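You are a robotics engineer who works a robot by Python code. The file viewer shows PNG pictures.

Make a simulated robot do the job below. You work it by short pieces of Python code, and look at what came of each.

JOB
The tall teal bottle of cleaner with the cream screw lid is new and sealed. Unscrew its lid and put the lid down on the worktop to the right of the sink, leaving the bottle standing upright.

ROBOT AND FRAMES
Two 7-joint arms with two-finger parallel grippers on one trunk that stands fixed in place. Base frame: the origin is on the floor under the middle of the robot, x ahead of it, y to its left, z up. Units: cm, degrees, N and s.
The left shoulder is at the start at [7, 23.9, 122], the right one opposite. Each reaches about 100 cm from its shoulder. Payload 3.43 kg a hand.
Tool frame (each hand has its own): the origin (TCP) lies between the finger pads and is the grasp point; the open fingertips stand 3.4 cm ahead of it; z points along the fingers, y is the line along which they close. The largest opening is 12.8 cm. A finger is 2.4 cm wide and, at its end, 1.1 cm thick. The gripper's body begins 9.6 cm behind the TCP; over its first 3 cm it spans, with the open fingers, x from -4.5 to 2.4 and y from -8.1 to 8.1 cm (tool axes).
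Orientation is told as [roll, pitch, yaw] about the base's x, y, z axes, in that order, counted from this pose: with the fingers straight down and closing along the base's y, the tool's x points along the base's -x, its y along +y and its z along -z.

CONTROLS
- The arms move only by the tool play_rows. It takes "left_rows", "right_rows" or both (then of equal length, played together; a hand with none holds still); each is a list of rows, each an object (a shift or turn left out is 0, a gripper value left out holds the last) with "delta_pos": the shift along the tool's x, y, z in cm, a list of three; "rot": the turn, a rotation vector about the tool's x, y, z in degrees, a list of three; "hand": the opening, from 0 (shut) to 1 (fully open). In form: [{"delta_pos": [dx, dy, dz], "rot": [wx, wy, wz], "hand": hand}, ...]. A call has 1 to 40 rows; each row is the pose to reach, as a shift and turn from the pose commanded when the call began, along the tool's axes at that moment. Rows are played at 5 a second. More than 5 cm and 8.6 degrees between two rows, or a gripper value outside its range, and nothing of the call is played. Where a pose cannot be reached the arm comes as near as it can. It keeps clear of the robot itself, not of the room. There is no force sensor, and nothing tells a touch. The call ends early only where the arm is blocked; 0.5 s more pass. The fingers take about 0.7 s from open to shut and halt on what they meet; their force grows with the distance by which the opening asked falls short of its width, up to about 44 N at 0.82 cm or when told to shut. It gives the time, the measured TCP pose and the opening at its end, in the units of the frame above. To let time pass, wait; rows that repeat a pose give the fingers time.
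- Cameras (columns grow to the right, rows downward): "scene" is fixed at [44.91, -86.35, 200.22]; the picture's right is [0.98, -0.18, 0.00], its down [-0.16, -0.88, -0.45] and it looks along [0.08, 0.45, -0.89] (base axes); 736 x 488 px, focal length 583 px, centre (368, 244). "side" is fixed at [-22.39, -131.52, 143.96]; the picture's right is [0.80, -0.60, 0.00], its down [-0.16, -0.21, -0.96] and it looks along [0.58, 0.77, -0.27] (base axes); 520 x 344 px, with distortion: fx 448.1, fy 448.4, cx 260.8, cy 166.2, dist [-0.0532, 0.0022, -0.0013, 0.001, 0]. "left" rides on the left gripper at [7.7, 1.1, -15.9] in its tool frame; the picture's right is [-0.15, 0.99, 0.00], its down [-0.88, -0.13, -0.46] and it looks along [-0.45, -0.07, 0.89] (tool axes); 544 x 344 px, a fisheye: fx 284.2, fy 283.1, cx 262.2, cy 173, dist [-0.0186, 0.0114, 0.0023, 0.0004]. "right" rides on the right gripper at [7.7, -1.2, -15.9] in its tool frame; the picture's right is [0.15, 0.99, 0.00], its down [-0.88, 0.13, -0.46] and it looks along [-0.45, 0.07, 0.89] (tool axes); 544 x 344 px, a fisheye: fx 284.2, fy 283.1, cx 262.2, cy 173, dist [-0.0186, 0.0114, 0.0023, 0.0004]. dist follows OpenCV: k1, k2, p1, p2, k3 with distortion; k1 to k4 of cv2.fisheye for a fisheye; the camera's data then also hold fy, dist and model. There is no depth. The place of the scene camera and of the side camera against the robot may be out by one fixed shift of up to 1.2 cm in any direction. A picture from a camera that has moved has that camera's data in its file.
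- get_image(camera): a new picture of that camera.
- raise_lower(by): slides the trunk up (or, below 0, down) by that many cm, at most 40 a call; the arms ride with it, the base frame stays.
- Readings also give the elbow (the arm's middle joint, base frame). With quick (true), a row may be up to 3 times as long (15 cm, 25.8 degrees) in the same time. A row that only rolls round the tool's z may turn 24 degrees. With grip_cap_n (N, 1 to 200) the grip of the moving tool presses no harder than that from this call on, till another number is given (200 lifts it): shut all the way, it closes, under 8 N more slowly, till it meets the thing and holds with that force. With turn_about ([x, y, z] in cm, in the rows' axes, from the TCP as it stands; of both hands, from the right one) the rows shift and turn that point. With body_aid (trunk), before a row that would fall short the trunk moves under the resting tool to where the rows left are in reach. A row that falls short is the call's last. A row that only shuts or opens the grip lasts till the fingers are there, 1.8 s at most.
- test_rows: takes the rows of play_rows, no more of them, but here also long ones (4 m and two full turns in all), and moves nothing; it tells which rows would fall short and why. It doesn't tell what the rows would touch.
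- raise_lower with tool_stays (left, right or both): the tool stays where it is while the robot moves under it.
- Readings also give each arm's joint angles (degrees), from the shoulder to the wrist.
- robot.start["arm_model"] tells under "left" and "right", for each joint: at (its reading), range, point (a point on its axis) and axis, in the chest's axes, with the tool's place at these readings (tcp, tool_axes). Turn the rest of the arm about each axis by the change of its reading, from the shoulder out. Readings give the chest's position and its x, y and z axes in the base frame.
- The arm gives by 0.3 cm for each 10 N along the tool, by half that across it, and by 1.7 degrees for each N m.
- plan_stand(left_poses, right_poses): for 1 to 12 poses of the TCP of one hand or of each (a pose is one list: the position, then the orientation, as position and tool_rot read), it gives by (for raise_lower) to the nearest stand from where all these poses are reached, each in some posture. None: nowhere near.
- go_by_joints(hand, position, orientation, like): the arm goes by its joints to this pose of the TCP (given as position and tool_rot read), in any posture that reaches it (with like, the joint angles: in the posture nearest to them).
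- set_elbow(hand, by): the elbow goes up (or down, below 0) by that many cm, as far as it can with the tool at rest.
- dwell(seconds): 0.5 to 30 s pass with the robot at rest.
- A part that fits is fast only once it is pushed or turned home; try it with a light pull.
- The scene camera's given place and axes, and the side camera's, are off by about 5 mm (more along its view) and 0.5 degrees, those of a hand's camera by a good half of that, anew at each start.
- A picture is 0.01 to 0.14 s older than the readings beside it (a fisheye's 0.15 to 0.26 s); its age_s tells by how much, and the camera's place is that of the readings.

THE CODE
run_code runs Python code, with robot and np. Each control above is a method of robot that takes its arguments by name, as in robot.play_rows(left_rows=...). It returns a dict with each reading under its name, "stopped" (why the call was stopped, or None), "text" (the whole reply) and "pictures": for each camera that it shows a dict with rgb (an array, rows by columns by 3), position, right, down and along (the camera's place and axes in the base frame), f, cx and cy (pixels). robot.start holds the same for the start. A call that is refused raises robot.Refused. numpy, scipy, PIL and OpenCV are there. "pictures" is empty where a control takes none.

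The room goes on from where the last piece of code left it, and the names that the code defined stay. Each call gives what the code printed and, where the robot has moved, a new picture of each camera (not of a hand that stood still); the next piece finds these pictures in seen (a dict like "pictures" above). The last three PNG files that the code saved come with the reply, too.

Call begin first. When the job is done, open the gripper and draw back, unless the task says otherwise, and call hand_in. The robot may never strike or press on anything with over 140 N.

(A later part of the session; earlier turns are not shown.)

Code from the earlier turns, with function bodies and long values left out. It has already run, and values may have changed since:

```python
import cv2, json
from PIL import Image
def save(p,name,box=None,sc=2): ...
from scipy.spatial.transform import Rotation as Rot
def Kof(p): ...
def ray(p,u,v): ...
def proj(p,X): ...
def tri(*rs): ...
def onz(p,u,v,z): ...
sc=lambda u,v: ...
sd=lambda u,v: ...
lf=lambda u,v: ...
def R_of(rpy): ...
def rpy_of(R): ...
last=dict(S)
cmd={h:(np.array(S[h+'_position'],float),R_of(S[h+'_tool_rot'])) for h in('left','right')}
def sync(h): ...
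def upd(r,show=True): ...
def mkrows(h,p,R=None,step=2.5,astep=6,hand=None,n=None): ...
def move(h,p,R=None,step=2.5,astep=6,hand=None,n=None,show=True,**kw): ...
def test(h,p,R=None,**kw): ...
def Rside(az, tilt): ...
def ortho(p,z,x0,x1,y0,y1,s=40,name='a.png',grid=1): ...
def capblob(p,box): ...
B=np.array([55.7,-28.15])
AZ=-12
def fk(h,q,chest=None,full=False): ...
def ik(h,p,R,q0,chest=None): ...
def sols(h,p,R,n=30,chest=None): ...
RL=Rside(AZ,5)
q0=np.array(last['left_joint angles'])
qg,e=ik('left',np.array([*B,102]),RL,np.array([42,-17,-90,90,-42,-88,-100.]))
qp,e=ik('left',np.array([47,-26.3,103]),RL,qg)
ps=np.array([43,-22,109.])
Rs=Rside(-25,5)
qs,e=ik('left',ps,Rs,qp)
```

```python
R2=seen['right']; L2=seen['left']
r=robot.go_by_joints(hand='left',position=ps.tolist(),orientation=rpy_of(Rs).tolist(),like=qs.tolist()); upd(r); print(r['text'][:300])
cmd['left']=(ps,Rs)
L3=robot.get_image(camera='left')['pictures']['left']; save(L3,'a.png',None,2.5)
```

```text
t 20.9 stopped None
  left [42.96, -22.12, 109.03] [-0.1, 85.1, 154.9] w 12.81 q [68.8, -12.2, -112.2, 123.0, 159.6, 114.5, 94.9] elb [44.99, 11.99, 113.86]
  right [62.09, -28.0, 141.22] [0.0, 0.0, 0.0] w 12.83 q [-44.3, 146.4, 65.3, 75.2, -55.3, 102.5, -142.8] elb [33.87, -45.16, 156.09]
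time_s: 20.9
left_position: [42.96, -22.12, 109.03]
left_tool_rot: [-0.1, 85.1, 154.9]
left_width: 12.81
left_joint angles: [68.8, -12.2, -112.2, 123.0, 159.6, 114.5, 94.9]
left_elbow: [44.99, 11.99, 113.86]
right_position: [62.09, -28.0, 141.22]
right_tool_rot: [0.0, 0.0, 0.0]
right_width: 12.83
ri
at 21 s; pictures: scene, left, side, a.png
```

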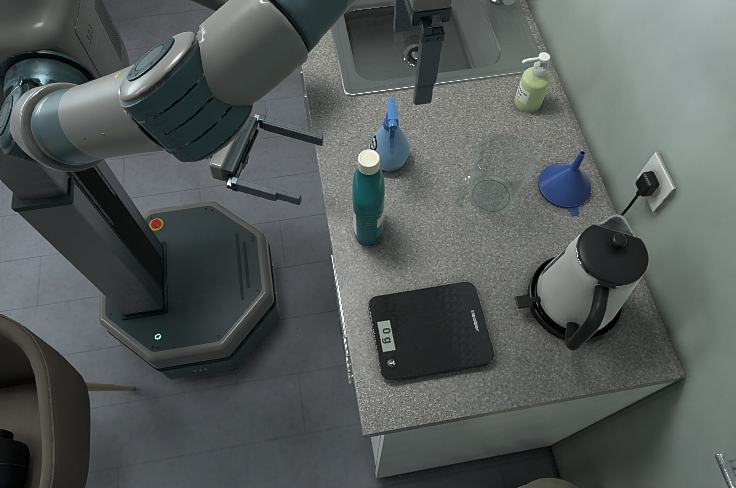

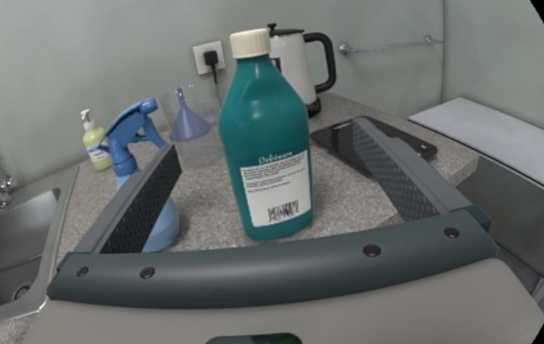

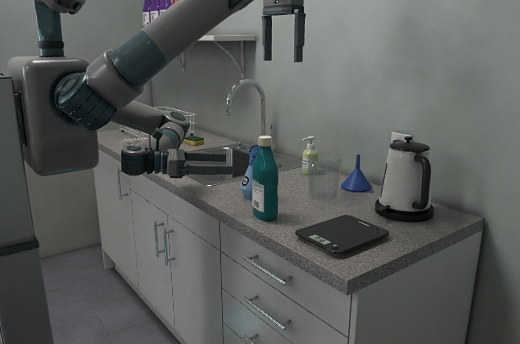

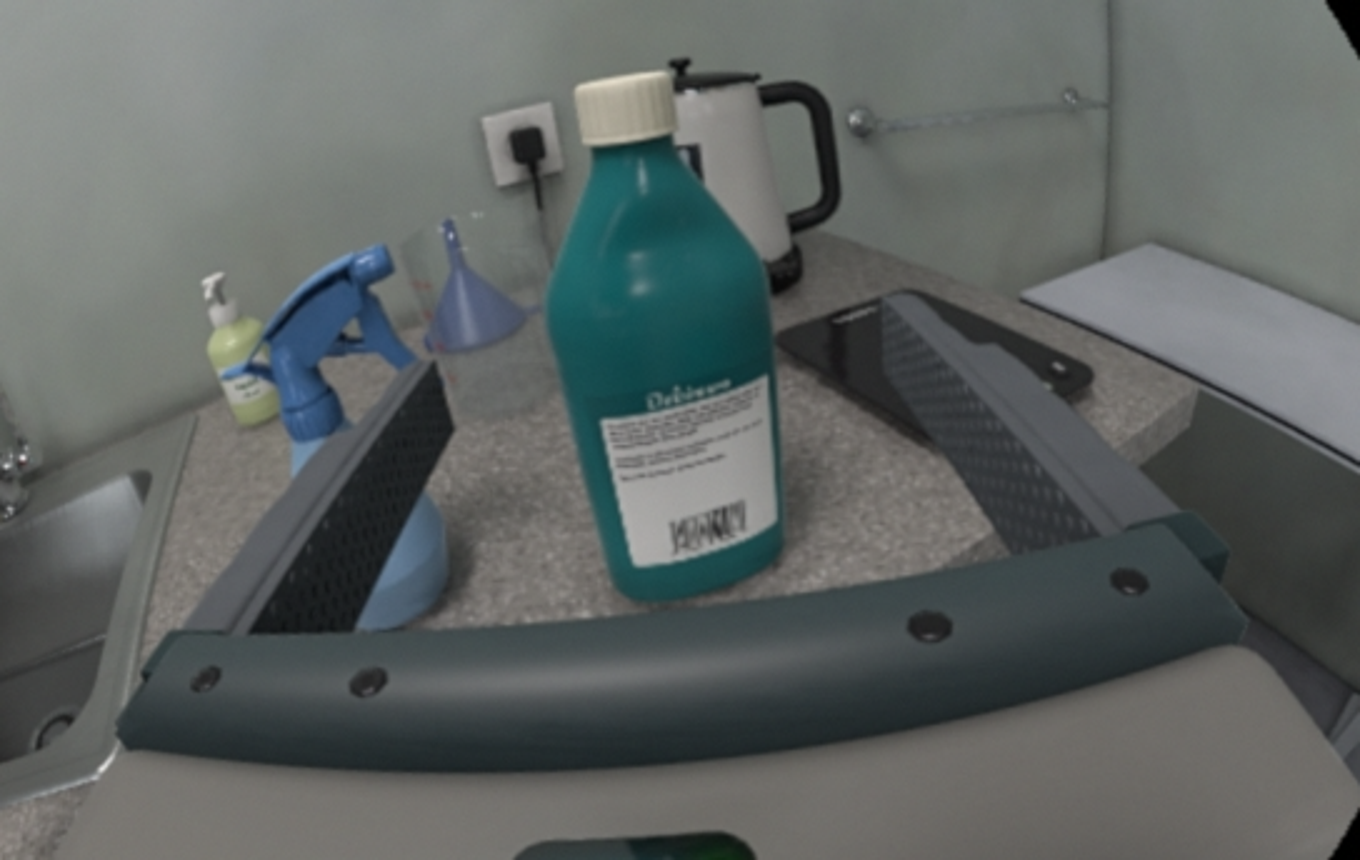

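```python
save(L3,'b.png',(210,15,300,85),12)
def onplane(p,u,v,pt,n):
    o,d=ray(p,u,v); return o+d*((pt-o)@n)/(d@n)
def vort(p,c,az,w,z0,z1,s=40,name='a.png'):
    # rectify on vertical plane through c, facing azimuth az; columns go to viewer's right
    a=np.radians(az); e=np.array([np.sin(a),-np.cos(a),0])
    ts=np.arange(-w,w,1/s); zs=np.arange(z1,z0,-1/s)
    Z,T=np.meshgrid(zs,ts,indexing='ij')
    X=np.array([c[0],c[1],0])+T.ravel()[:,None]*e+Z.ravel()[:,None]*np.array([0,0,1])
    uv=proj(p,X).astype(np.float32).reshape(*Z.shape,2)
    im=cv2.remap(p['rgb'],uv[...,0],uv[...,1],cv2.INTER_CUBIC).copy()
    for z in np.arange(np.ceil(z0),z1,1):
        r=int((z1-z)*s); cv2.line(im,(0,r),(12,r),(255,255,0),1); cv2.putText(im,'%d'%z,(14,r+4),0,.4,(255,255,0))
    for t in np.arange(-w,w,1):
        cc=int((t+w)*s); cv2.line(im,(cc,0),(cc,12),(255,255,0),1); cv2.putText(im,'%d'%t,(cc-6,24),0,.4,(255,255,0))
    if name: Image.fromarray(im).save(name)
    return im
print(L3['position'])
vort(L3,B,-25,8,88,120,30,'a.png')
upd(robot.set_elbow(hand='left',by=-11))
test('left',[47,-26.3,103],RL); test('left',[*B,102],RL)
```

```text
[ 28.72 -16.71 118.01]
t 22.3 stopped None
  left [42.97, -21.97, 108.98] [-0.6, 84.9, 154.5] w 12.81 q [51.2, -7.1, -99.8, 123.2, 145.6, 104.1, 73.5] elb [39.51, 15.32, 103.21]
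  right [62.05, -27.97, 141.26] [0.0, 0.0, 0.0] w 12.83 q [-44.2, 146.5, 65.3, 75.0, -55.2, 102.6, -143.0] elb [34.0, -45.07, 155.52]
every row is in reach
every row is in reach
at 22 s; pictures: scene, side, b.png, a.png
```

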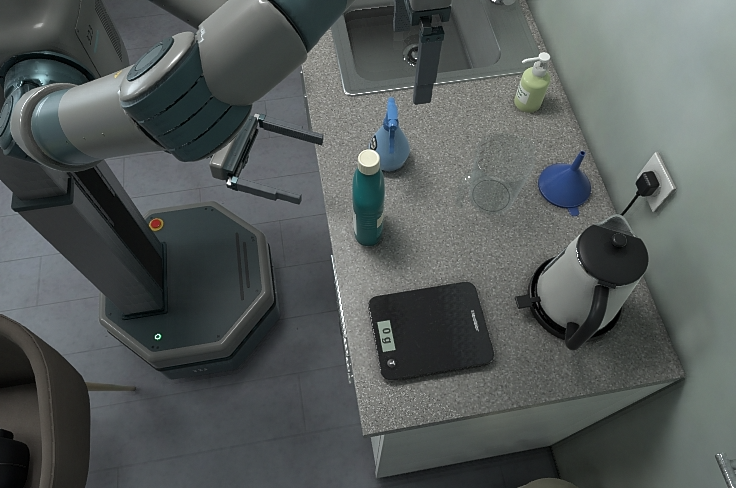

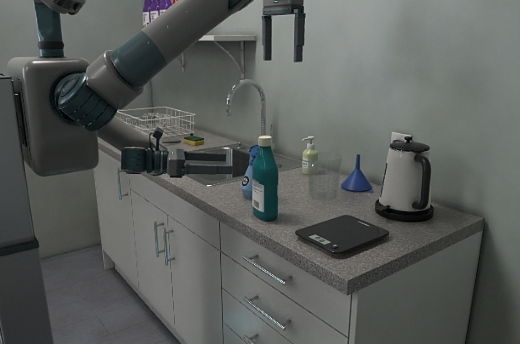

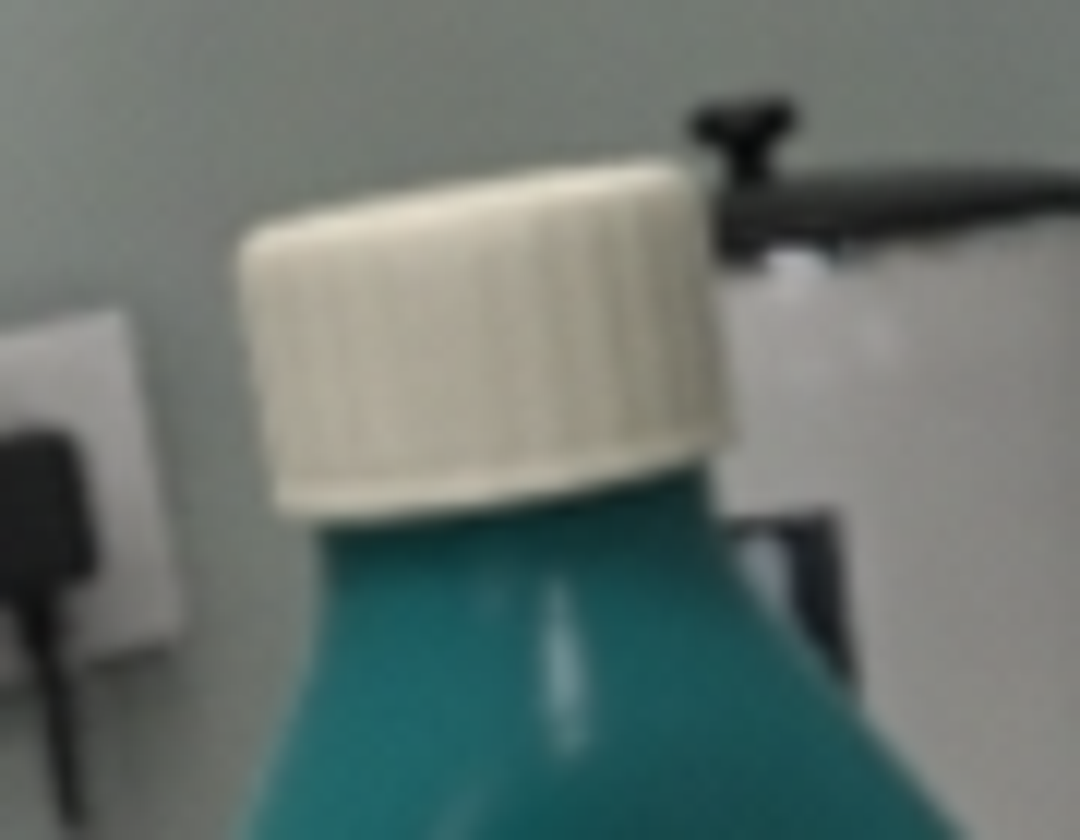

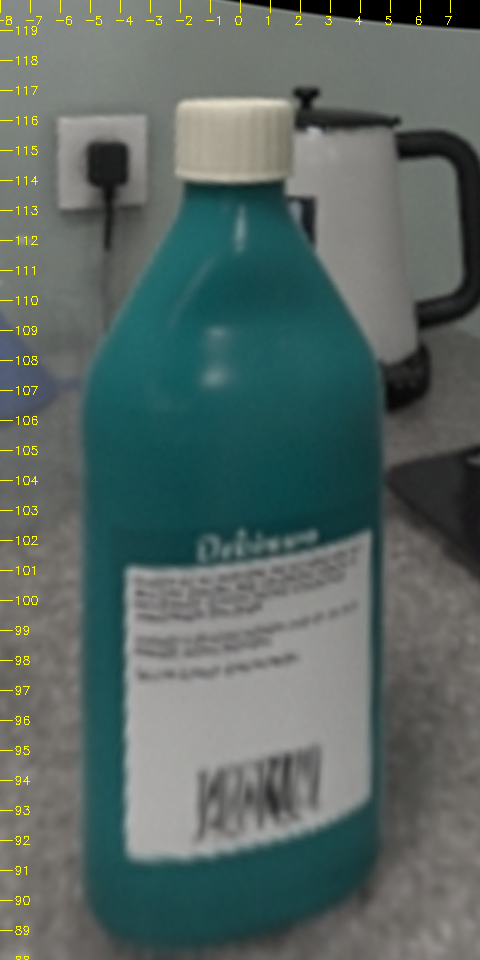

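```python
B=np.array([55.75,-28.0])
g=np.array([*B,103.5])
pre=g-9*RL[:,2]
move('left',pre,RL,step=1.5,astep=4)
robot.dwell(seconds=.5)
L4=robot.get_image(camera='left')['pictures']['left']; save(L4,'a.png',None,2.5)
vort(L4,B,AZ,8,88,120,30,'b.png');
```

```text
t 23.8 stopped None
  left [47.0, -26.18, 104.21] [-1.9, 85.0, 166.1] w 12.81 q [39.2, -14.0, -93.2, 102.4, 134.6, 98.9, 72.3] elb [32.82, 10.48, 98.38]
  right [62.07, -27.99, 141.23] [0.0, 0.0, 0.0] w 12.83 q [-44.3, 146.5, 65.3, 75.0, -55.2, 102.6, -142.9] elb [34.3, -44.96, 155.59]
at 24 s; pictures: scene, left, side, a.png, b.png
```

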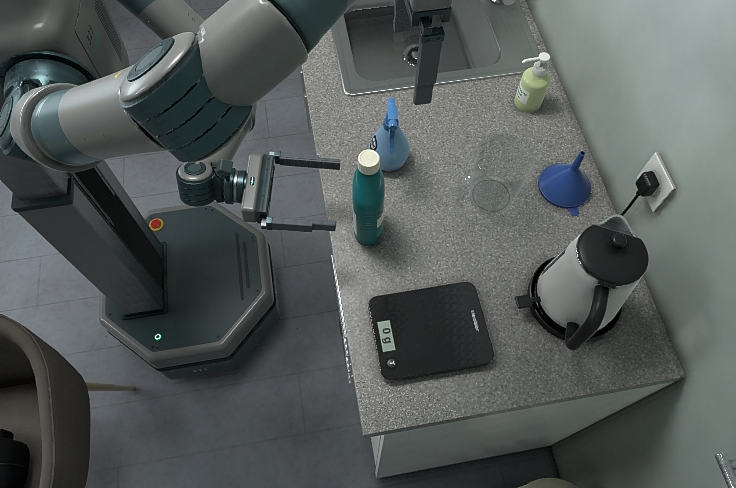

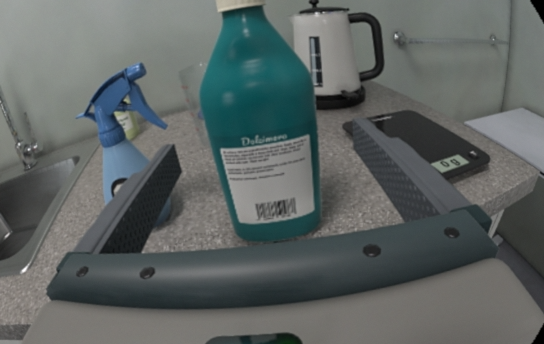

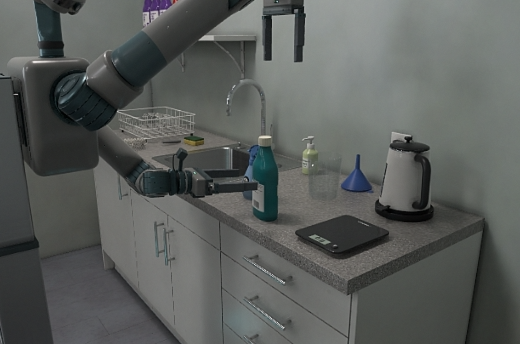

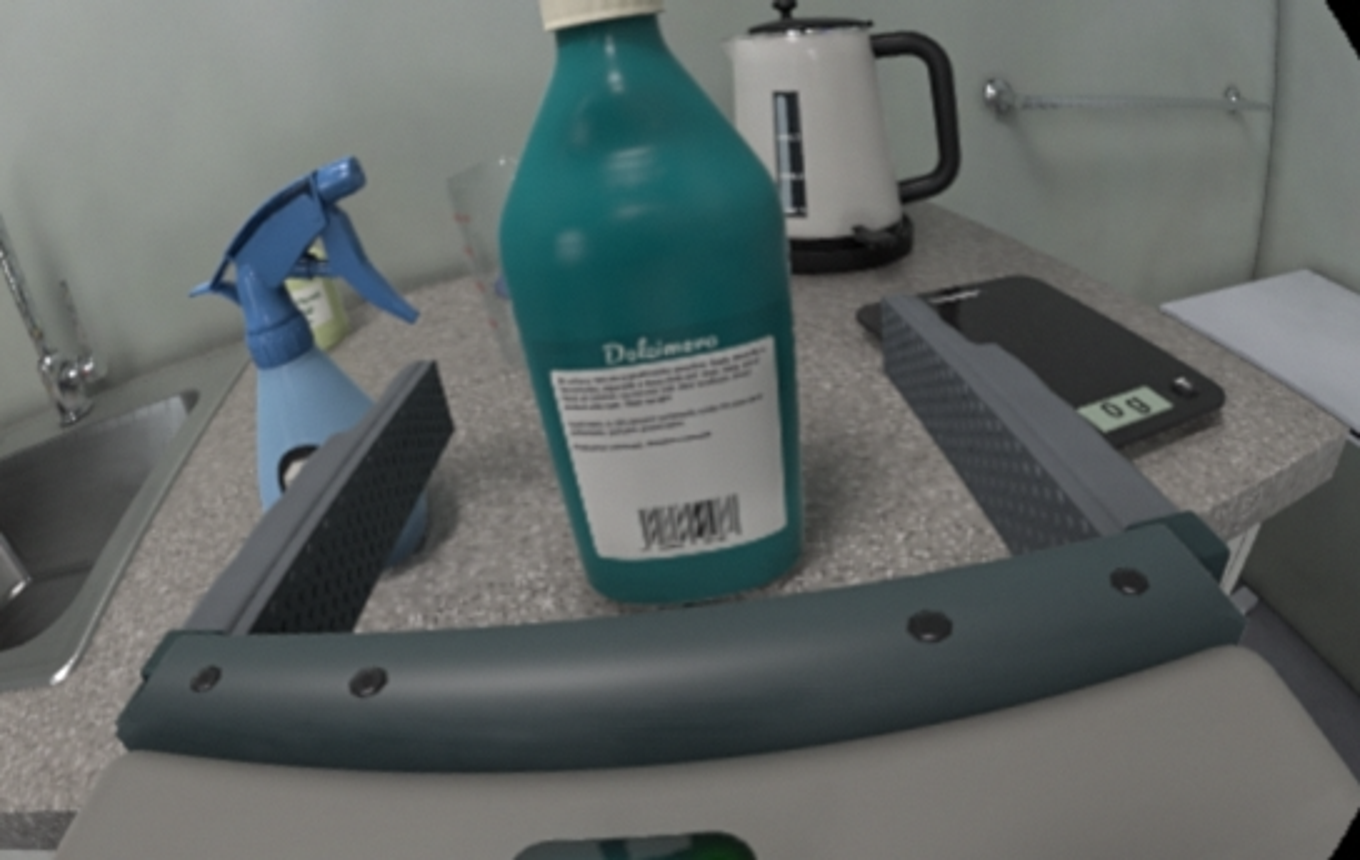

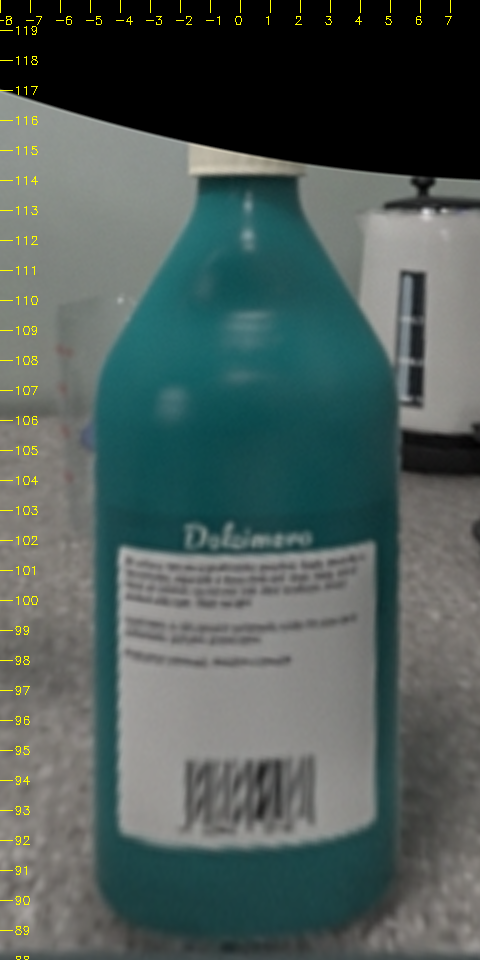

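```python
B=np.array([55.72,-28.15]); AZ=-10; RL=Rside(AZ,5)
g=np.array([*B,103.8])
move('left',g-8*RL[:,2],RL,step=1,astep=2,show=False)
test('left',g,RL,step=1)
move('left',g,RL,step=.8)
robot.dwell(seconds=.5)
R3=robot.get_image(camera='right')['pictures']['right']
L5=robot.get_image(camera='left')['pictures']['left']
ortho(R3,105,46,66,-40,-16,40,'a.png',1); save(L5,'b.png',None,2)
```

```text
every row is in reach
t 27.9 stopped None
  left [55.71, -28.09, 103.72] [0.0, 84.8, 169.9] w 12.81 q [43.3, -15.4, -87.0, 90.0, 139.0, 89.6, 76.8] elb [35.33, 9.68, 100.8]
  right [62.09, -27.99, 141.22] [0.0, 0.0, 0.0] w 12.83 q [-44.2, 146.5, 65.3, 74.9, -55.2, 102.7, -142.9] elb [34.01, -45.02, 155.99]
at 28 s; pictures: scene, left, side, a.png, b.png
```

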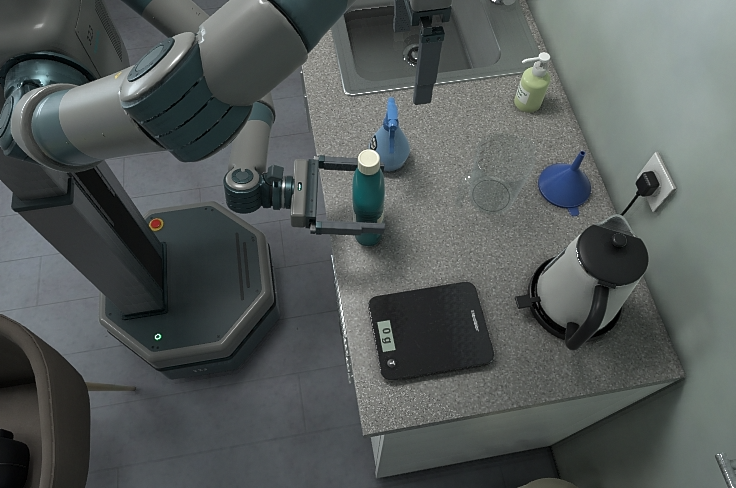

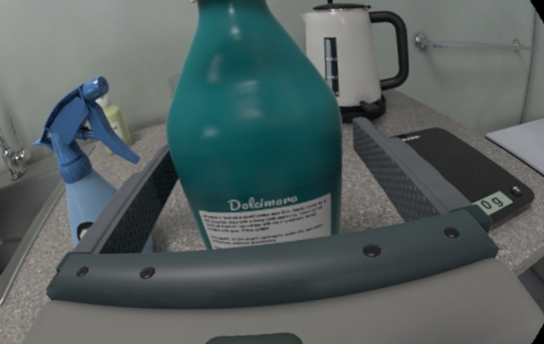

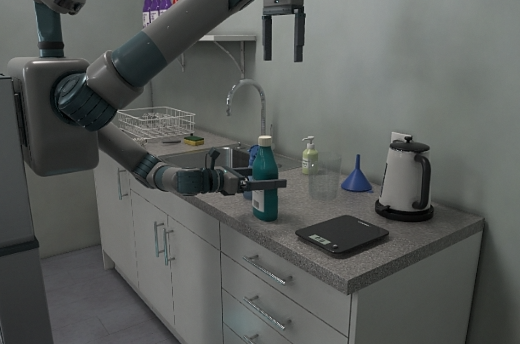

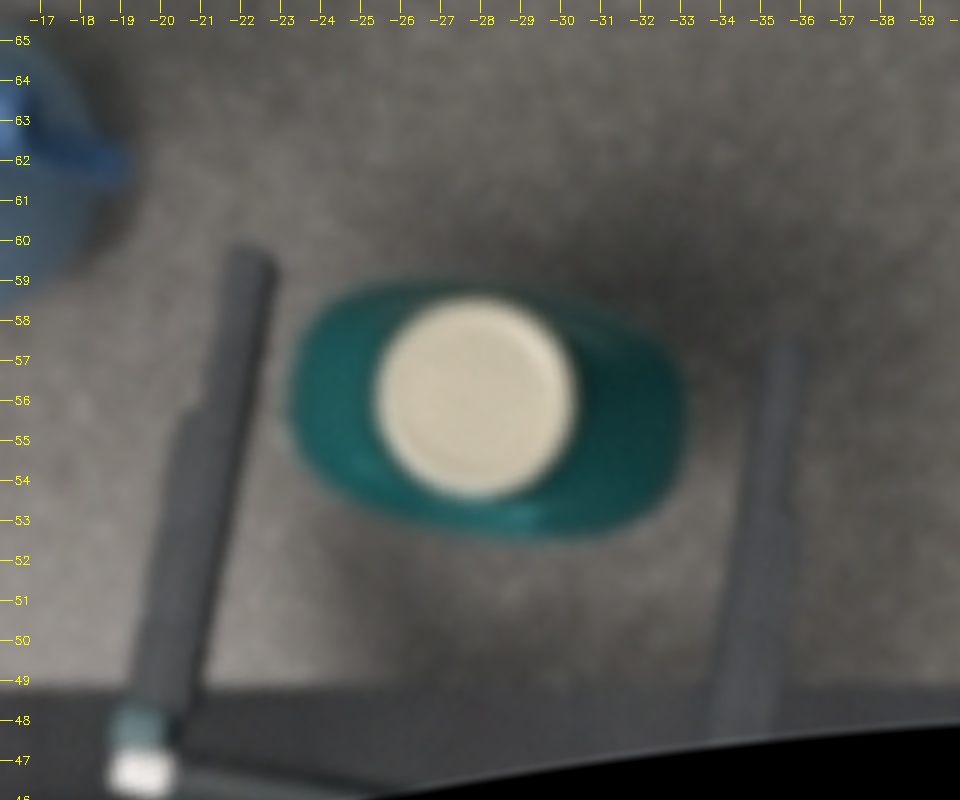

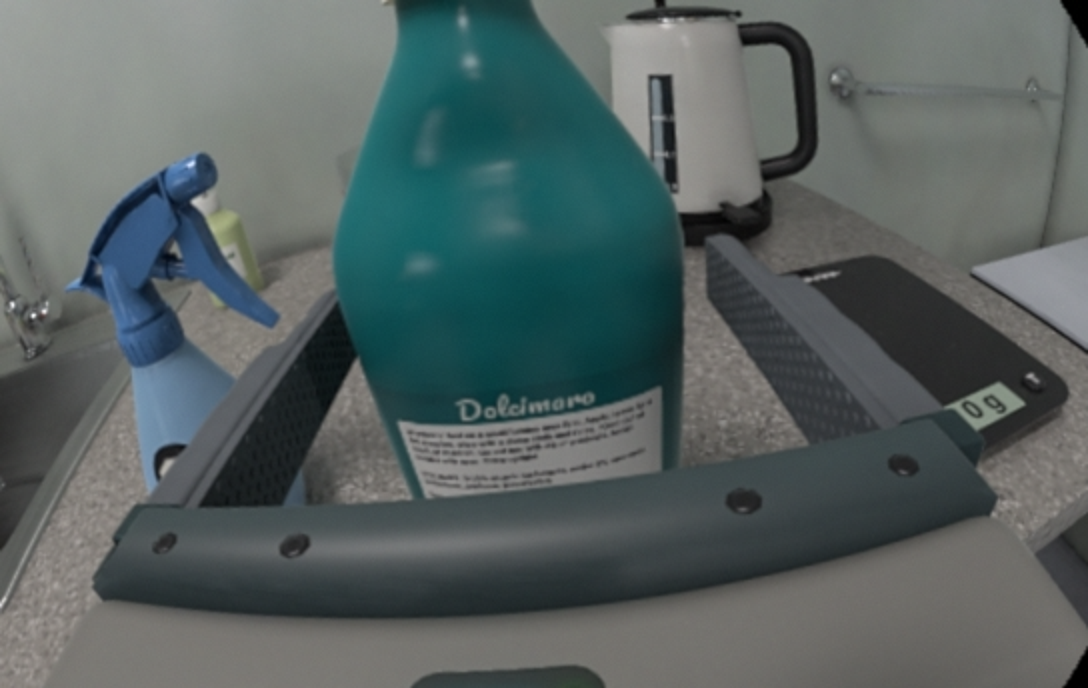

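```python
g=g+np.array([0.05,0.28,0])
move('left',g,RL,n=2,show=False)
def grip(h,v,cap=None,n=1):
    kw={} if cap is None else {'grip_cap_n':cap}
    r=robot.play_rows(**{h+'_rows':[{'hand':v}]*n},**kw); upd(r); return r
grip('left',0.85,7,2)
grip('left',0,7,4)
grip('left',0,30,3)
R4=robot.get_image(camera='right')['pictures']['right']
ortho(R4,105,46,66,-40,-16,40,'a.png',1)
for p in (R2,R3,R4):
    u,v,r=capblob(p,(245,28,295,78)); print(u,v,r,onz(p,u,v,116.6))
```

```text
t 30.8 stopped None
  left [55.84, -27.69, 103.75] [-1.7, 85.3, 168.3] w 11.01 q [43.1, -14.9, -87.0, 90.5, 138.6, 89.5, 76.6] elb [35.1, 9.7, 100.31]
  right [62.08, -28.0, 141.23] [0.0, 0.0, 0.0] w 12.83 q [-44.2, 146.5, 65.3, 74.9, -55.2, 102.7, -142.9] elb [34.01, -45.02, 155.99]
t 32.6 stopped None
  left [55.93, -27.85, 103.78] [-2.6, 85.1, 167.3] w 9.92 q [43.1, -15.0, -86.8, 90.5, 138.7, 89.5, 76.3] elb [34.96, 9.82, 100.35]
  right [62.1, -28.0, 141.22] [0.0, 0.0, 0.0] w 12.83 q [-44.2, 146.6, 65.3, 74.9, -55.2, 102.7, -142.9] elb [34.01, -45.02, 155.99]
t 33.5 stopped None
  left [55.92, -27.84, 103.78] [-2.8, 84.9, 167.2] w 9.93 q [43.1, -15.0, -86.8, 90.5, 138.7, 89.4, 76.3] elb [34.55, 9.5, 100.16]
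  right [62.1, -28.01, 141.22] [0.0, 0.0, 0.0] w 12.83 q [-44.2, 146.5, 65.3, 74.9, -55.2, 102.7, -142.9] elb [34.01, -45.02, 155.99]
267.6987060998152 50.35489833641405 13.122714979204218 [ 55.83 -28.13 116.6 ]
268.3824626865672 50.28544776119403 13.061933202803933 [ 55.66 -28.18 116.6 ]
268.47091932457784 50.17260787992495 13.02532799341193 [ 55.65 -28.16 116.6 ]
at 34 s; pictures: scene, left, side, a.png
```

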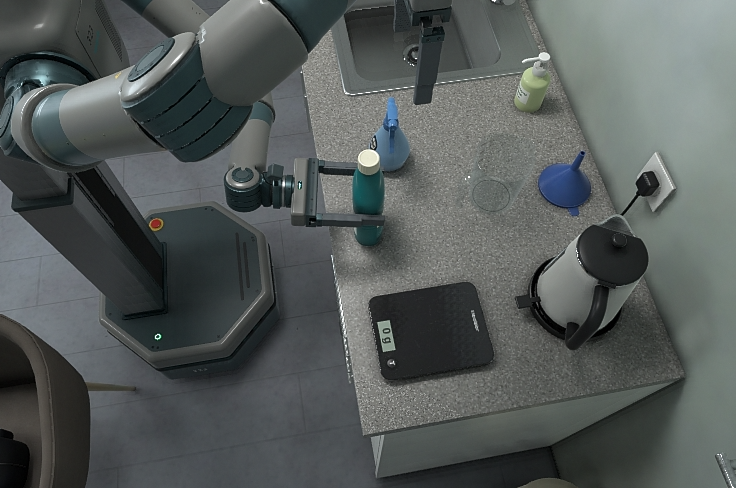

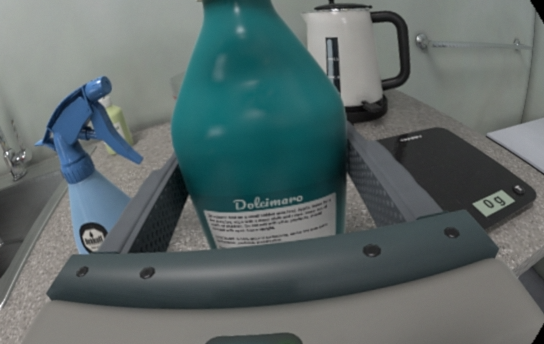

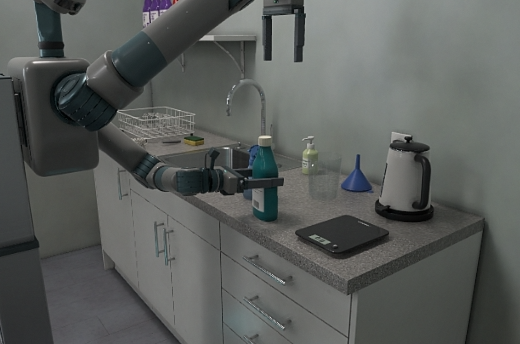

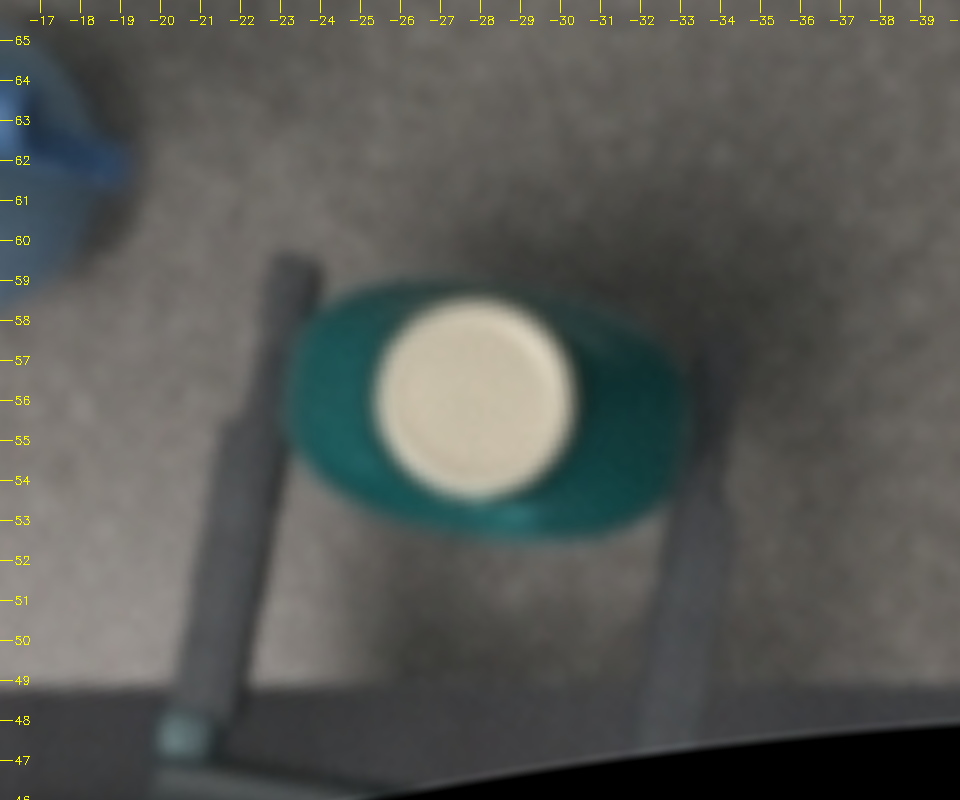

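```python
C=np.array([55.7,-28.15])
cmd['right']=(cmd['right'][0],R_of([0,0,0]))
test('right',[*C,123],R_of([0,0,0]))
move('right',[*C,123],R_of([0,0,0]),step=2,hand=0.6)
def roll(h,deg,dz=0,per=15,hand=None,show=True,**kw):
    # deg: yaw change seen from above (+ = anticlockwise), dz: rise in cm
    p0,Ra=cmd[h]; n=int(np.ceil(abs(deg)/per))
    rows=[{'delta_pos':[0,0,-dz*i/n],'rot':[0,0,-deg*i/n]} for i in range(1,n+1)]
    if hand is not None:
        for r in rows: r['hand']=hand
    r=robot.play_rows(**{h+'_rows':rows},**kw); upd(r,show)
    cmd[h]=(p0-dz*Ra[:,2],Ra@Rot.from_rotvec([0,0,-deg],degrees=True).as_matrix())
    if r['stopped']: print(r['text'])
    return r
views=[]
def snap():
    robot.dwell(seconds=.5); p=robot.get_image(camera='right')['pictures']['right']; views.append(p); return p
snap()
for k in range(3):
    roll('right',-90); snap()
ims=[ortho(p,116.6,C[0]-4,C[0]+4,C[1]-4,C[1]+4,60,'t.png') for p in views]
Image.fromarray(np.vstack([np.hstack([i[:480,:480] for i in ims[:2]]),np.hstack([i[:480,:480] for i in ims[2:]])])).save('a.png')
```

```text
every row is in reach
t 36.8 stopped None
  left [55.9, -27.83, 103.78] [-2.8, 84.9, 167.2] w 9.93 q [43.1, -14.9, -86.8, 90.5, 138.7, 89.4, 76.3] elb [34.55, 9.5, 100.16]
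  right [55.55, -28.3, 123.04] [0.1, 0.0, 0.0] w 7.69 q [-49.8, 134.1, 59.9, 107.3, -64.2, 83.3, -127.5] elb [32.21, -52.68, 149.22]
t 39.1 stopped None
  left [55.9, -27.83, 103.78] [-2.9, 84.9, 167.2] w 9.93 q [43.0, -14.9, -86.8, 90.4, 138.6, 89.3, 76.4] elb [34.78, 9.62, 100.23]
  right [55.65, -28.16, 123.07] [0.1, 0.1, -90.1] w 7.69 q [-41.0, 138.8, 46.0, 107.2, -58.0, 74.6, -42.3] elb [30.82, -50.53, 154.12]
t 41.4 stopped None
  left [55.9, -27.83, 103.78] [-2.9, 84.9, 167.2] w 9.93 q [43.6, -14.9, -87.3, 90.5, 139.2, 89.8, 76.8] elb [34.98, 9.67, 100.71]
  right [55.64, -28.25, 123.02] [0.0, -0.2, 179.9] w 7.69 q [-40.6, 139.2, 45.4, 107.0, -57.4, 74.4, 47.3] elb [30.86, -49.94, 154.2]
t 43.7 stopped None
  left [55.9, -27.83, 103.78] [-2.9, 84.9, 167.2] w 9.93 q [43.6, -14.9, -87.3, 90.5, 139.2, 89.8, 76.8] elb [34.98, 9.67, 100.71]
  right [55.58, -28.09, 122.99] [-0.1, -0.3, 89.8] w 7.69 q [-39.5, 139.7, 43.8, 107.3, -56.7, 73.2, 136.7] elb [30.53, -49.78, 154.71]
at 44 s; pictures: scene, right, side, t.png, a.png
```

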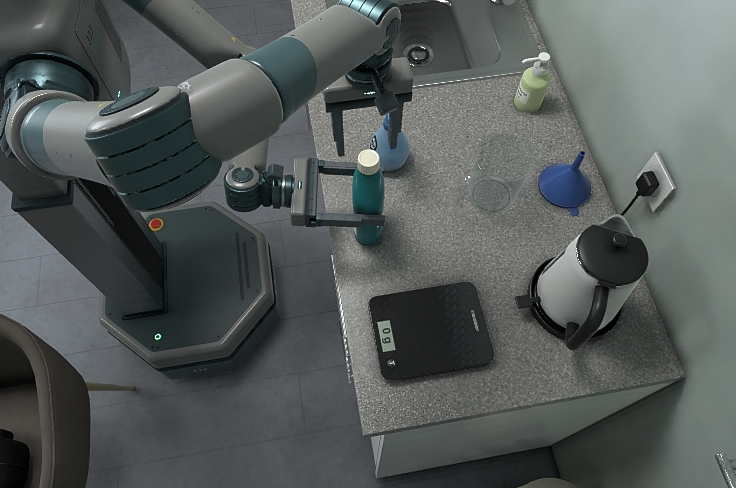

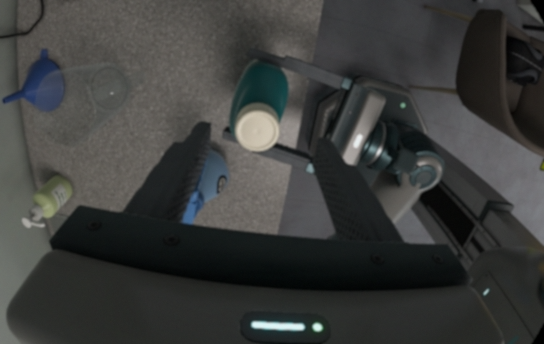

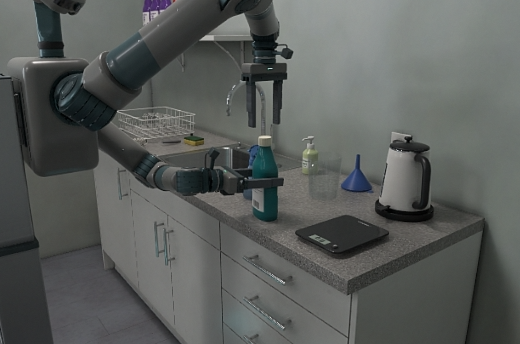

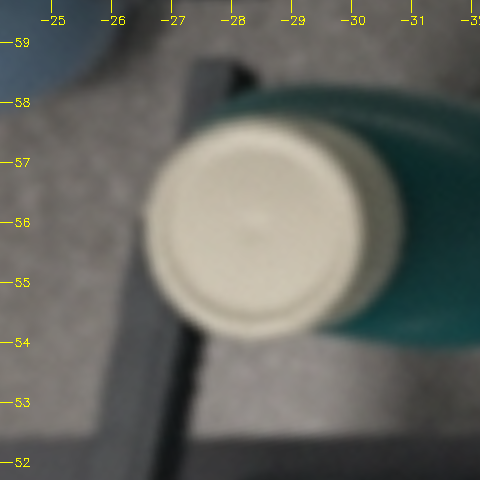

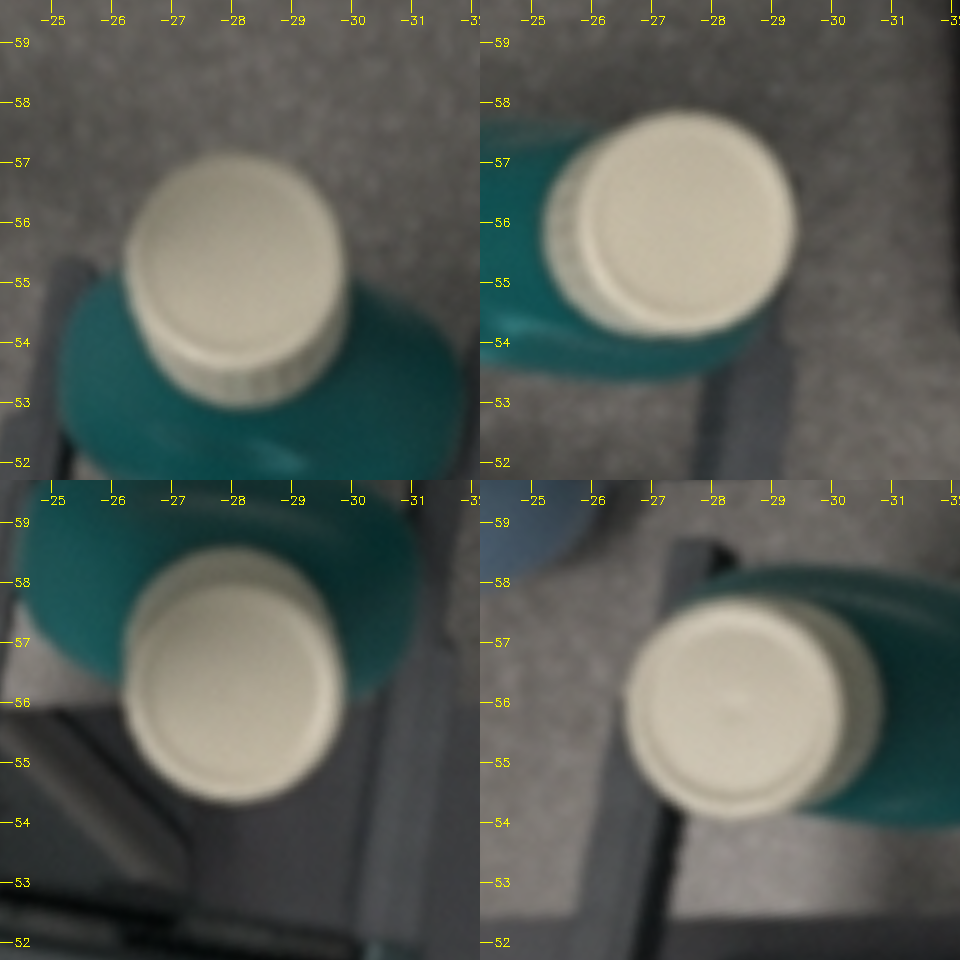

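```python
C=np.array([55.83,-28.05])
move('right',[*C,121],n=3)
robot.dwell(seconds=.5)
sp=robot.get_image(camera='side')['pictures']['side']
vort(sp,C,53,8,108,126,50,'a.png');
```

```text
t 45.4 stopped None
  left [55.9, -27.83, 103.78] [-2.8, 84.9, 167.2] w 9.93 q [43.6, -14.9, -87.3, 90.5, 139.2, 89.8, 76.8] elb [34.98, 9.67, 100.71]
  right [55.8, -28.17, 121.03] [-0.1, -0.2, 89.9] w 7.69 q [-41.4, 139.5, 43.4, 108.3, -58.5, 71.3, 137.6] elb [31.41, -49.74, 154.03]
at 46 s; pictures: scene, right, side, a.png
```

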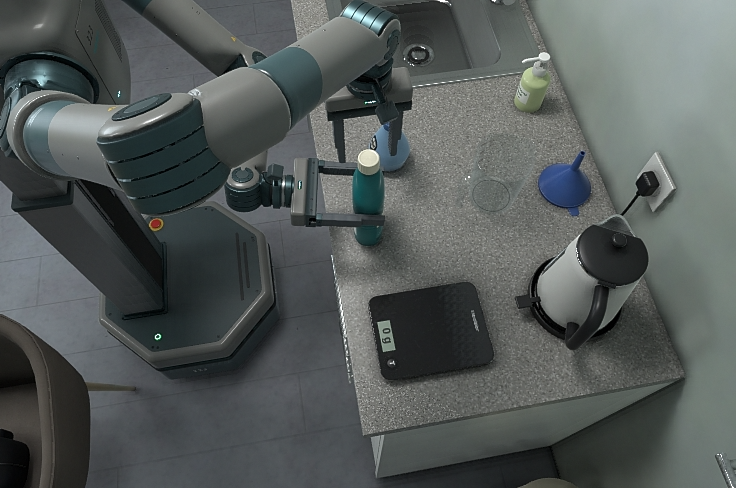

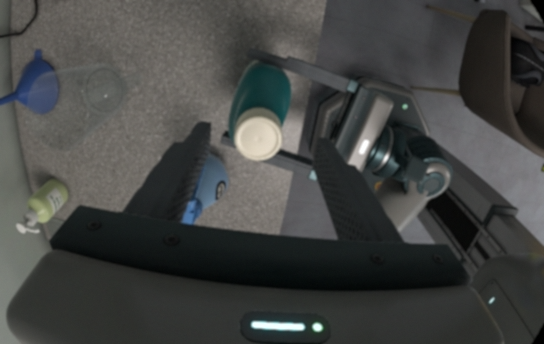

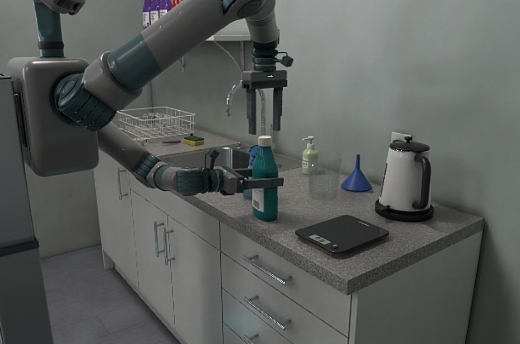

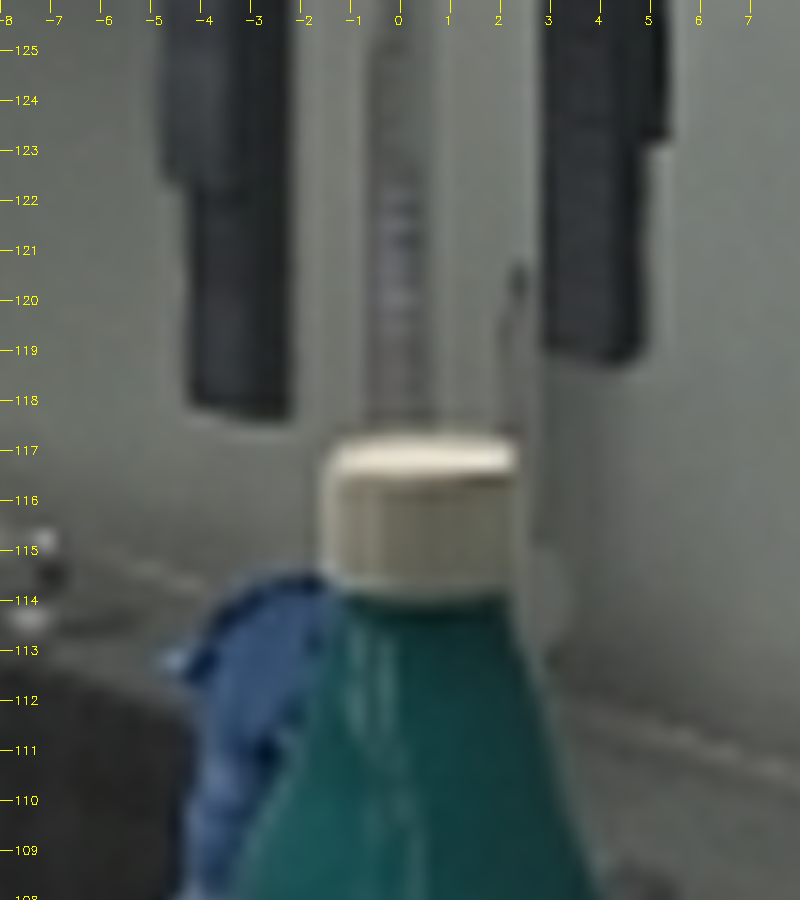

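```python
move('right',[*C,117.4],step=.8)
grip('right',0.36,7,2)
grip('right',0,7,4)
grip('right',0,200,3)
grip('left',0,40,2)
def look(name='a.png'):
    sp=robot.get_image(camera='side')['pictures']['side']; rp=robot.get_image(camera='right')['pictures']['right']
    a=vort(sp,C,53,6,108,122,50,None)
    b=cv2.resize(rp['rgb'][90:230,190:330],(700,700),interpolation=cv2.INTER_CUBIC)
    Image.fromarray(np.hstack([a[:700],b])).save(name); return sp,rp
s0,r0=look()
```

```text
t 47.3 stopped None
  left [55.9, -27.83, 103.78] [-2.8, 84.9, 167.2] w 9.93 q [43.6, -14.9, -87.3, 90.5, 139.2, 89.8, 76.8] elb [34.98, 9.67, 100.71]
  right [55.71, -28.04, 117.6] [-0.1, -0.2, 89.9] w 7.69 q [-44.1, 139.3, 42.3, 110.3, -61.7, 67.7, 139.6] elb [32.39, -50.01, 152.7]
t 49.7 stopped None
  left [55.9, -27.83, 103.78] [-2.8, 84.9, 167.2] w 9.93 q [43.6, -14.9, -87.3, 90.5, 139.2, 89.8, 76.8] elb [34.98, 9.67, 100.71]
  right [55.73, -28.09, 117.6] [0.0, -0.2, 89.9] w 4.71 q [-44.1, 139.3, 42.2, 110.2, -61.6, 67.6, 139.4] elb [32.39, -50.01, 152.7]
t 51.5 stopped None
  left [55.54, -27.86, 103.73] [-2.8, 85.1, 167.2] w 9.93 q [43.5, -14.9, -87.4, 90.6, 138.9, 89.9, 76.9] elb [34.96, 10.02, 100.87]
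  right [55.81, -28.18, 117.72] [-0.1, 0.0, 89.9] w 3.88 q [-44.0, 139.6, 42.0, 110.2, -61.8, 67.5, 139.7] elb [32.43, -49.89, 152.67]
t 52.2 stopped None
  left [55.54, -27.86, 103.73] [-2.8, 85.1, 167.2] w 9.93 q [43.5, -14.9, -87.4, 90.6, 139.0, 89.9, 76.8] elb [34.96, 10.02, 100.87]
  right [55.82, -28.18, 117.72] [-0.2, 0.0, 89.9] w 3.83 q [-44.0, 139.6, 42.0, 110.2, -61.8, 67.4, 139.7] elb [32.37, -49.88, 152.81]
t 52.7 stopped None
  left [55.54, -27.86, 103.73] [-2.8, 85.1, 167.2] w 9.92 q [43.5, -14.9, -87.4, 90.6, 139.0, 89.9, 76.8] elb [34.96, 10.02, 100.87]
  right [55.82, -28.18, 117.72] [-0.2, 0.0, 89.9] w 3.83 q [-44.0, 139.6, 42.0, 110.2, -61.8, 67.5, 139.7] elb [32.37, -49.88, 152.81]
at 53 s; pictures: scene, right, side, a.png
```

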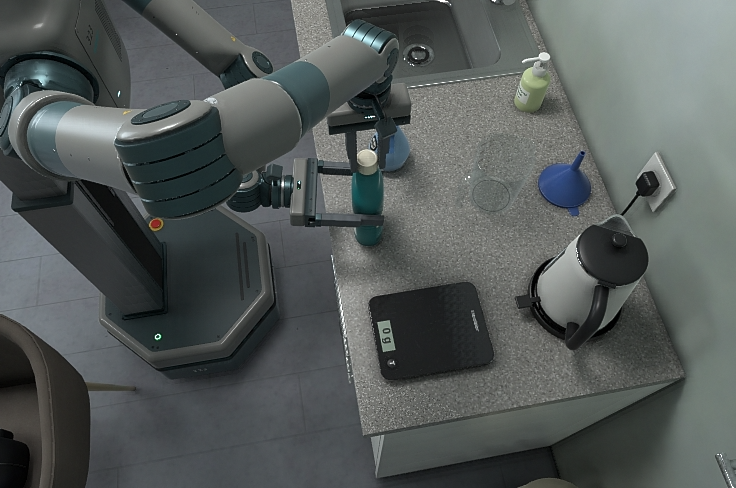

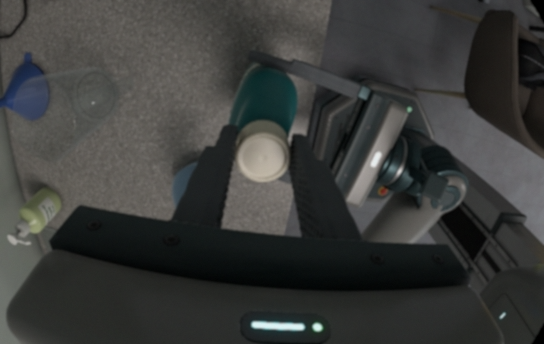

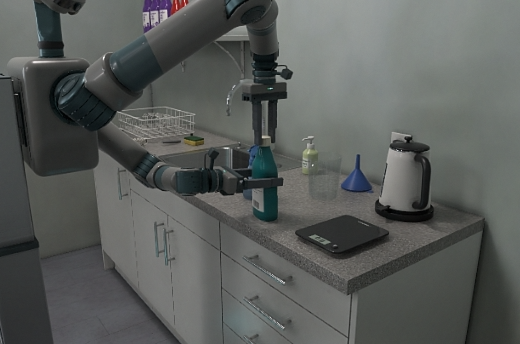

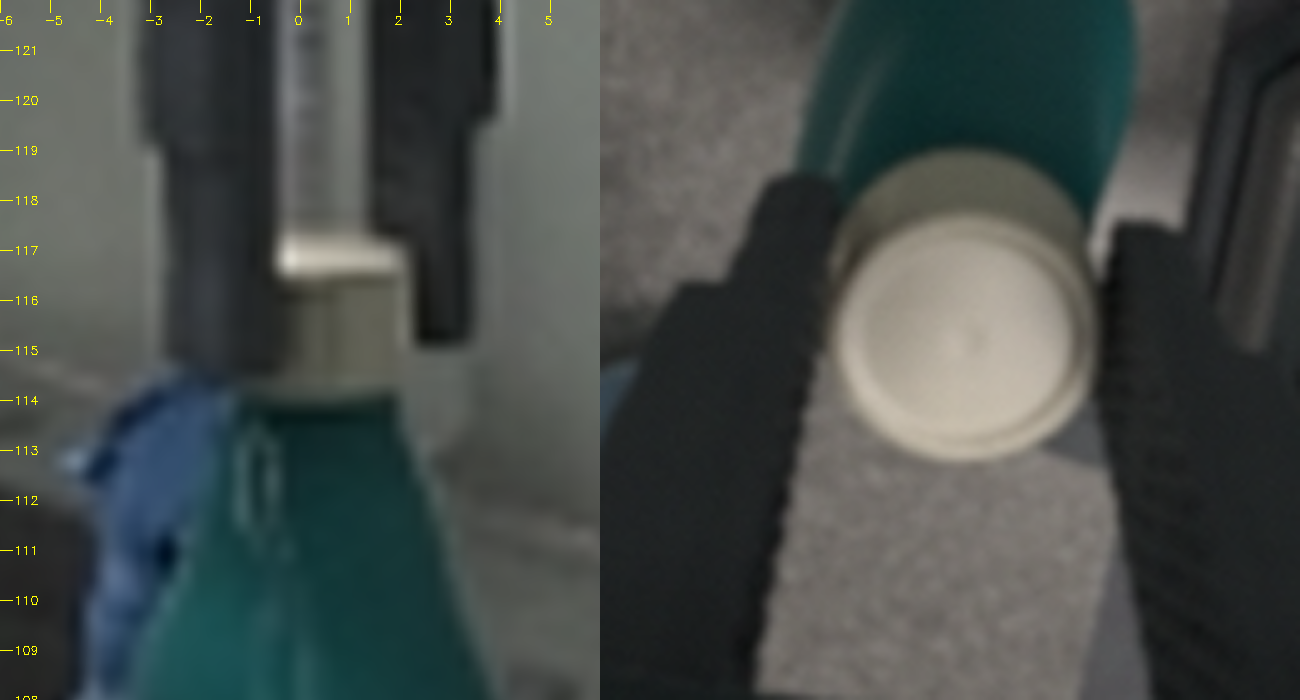

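```python
C=C+[0.2,0]
move('right',[*C,117.45],n=2)
def st():
    Rr=R_of(last['right_tool_rot']); Rl=R_of(last['left_tool_rot'])
    print('t',last['time_s'],'R dp',np.array(last['right_position'])-cmd['right'][0],'drot',Rot.from_matrix(Rr@cmd['right'][1].T).as_rotvec(degrees=True),'w',last['right_width'],'q7',last['right_joint angles'][6],
      '| L dp',np.array(last['left_position'])-cmd['left'][0],'drot',Rot.from_matrix(Rl@cmd['left'][1].T).as_rotvec(degrees=True),'w',last['left_width'])
st()
for k in range(5):
    r=roll('right',6,dz=0.005,per=3,show=False); st()
    if r['stopped'] or last['left_width']<9.7: break
s1,r1=look()
```

```text
t 53.5 stopped None
  left [55.73, -27.9, 103.82] [-2.5, 84.9, 167.4] w 9.92 q [43.6, -15.0, -87.2, 90.6, 139.3, 89.9, 76.7] elb [35.03, 9.82, 100.54]
  right [55.96, -28.22, 117.61] [0.0, 0.0, 89.9] w 3.83 q [-44.2, 139.7, 42.1, 109.7, -61.4, 67.7, 139.3] elb [32.51, -49.99, 152.89]
t 53.5 R dp [-0.07 -0.17  0.16] drot [ 0.   0.  -0.1] w 3.83 q7 139.3 | L dp [-0.04 -0.03  0.02] drot [ 0.24  0.05 -0.11] w 9.92
t 54.4 R dp [-0.04 -0.13  0.16] drot [-0.11  0.09 -1.1 ] w 3.83 q7 134.4 | L dp [-0.03  0.01  0.02] drot [ 0.27 -0.05  0.99] w 9.92
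t 55.2 R dp [-0.12 -0.06  0.1 ] drot [-0.35  0.23 -1.2 ] w 3.83 q7 129.5 | L dp [-0.03  0.04  0.04] drot [ 0.22 -0.04  1.09] w 9.92
t 56.1 R dp [-0.12 -0.11  0.11] drot [-0.35  0.1  -0.7 ] w 3.83 q7 123.3 | L dp [-0.04 -0.    0.04] drot [ 0.32 -0.17  0.49] w 9.92
t 57.0 R dp [-0.09 -0.03  0.24] drot [-0.53  0.21 -0.5 ] w 3.83 q7 117.3 | L dp [-0.01 -0.    0.04] drot [ 0.25 -0.15  0.49] w 9.92
t 57.8 R dp [-0.13 -0.01  0.25] drot [-0.6   0.23 -0.2 ] w 3.83 q7 111.4 | L dp [-0.05  0.01  0.04] drot [ 0.22 -0.25  0.09] w 9.92
at 58 s; pictures: scene, right, side, a.png
```

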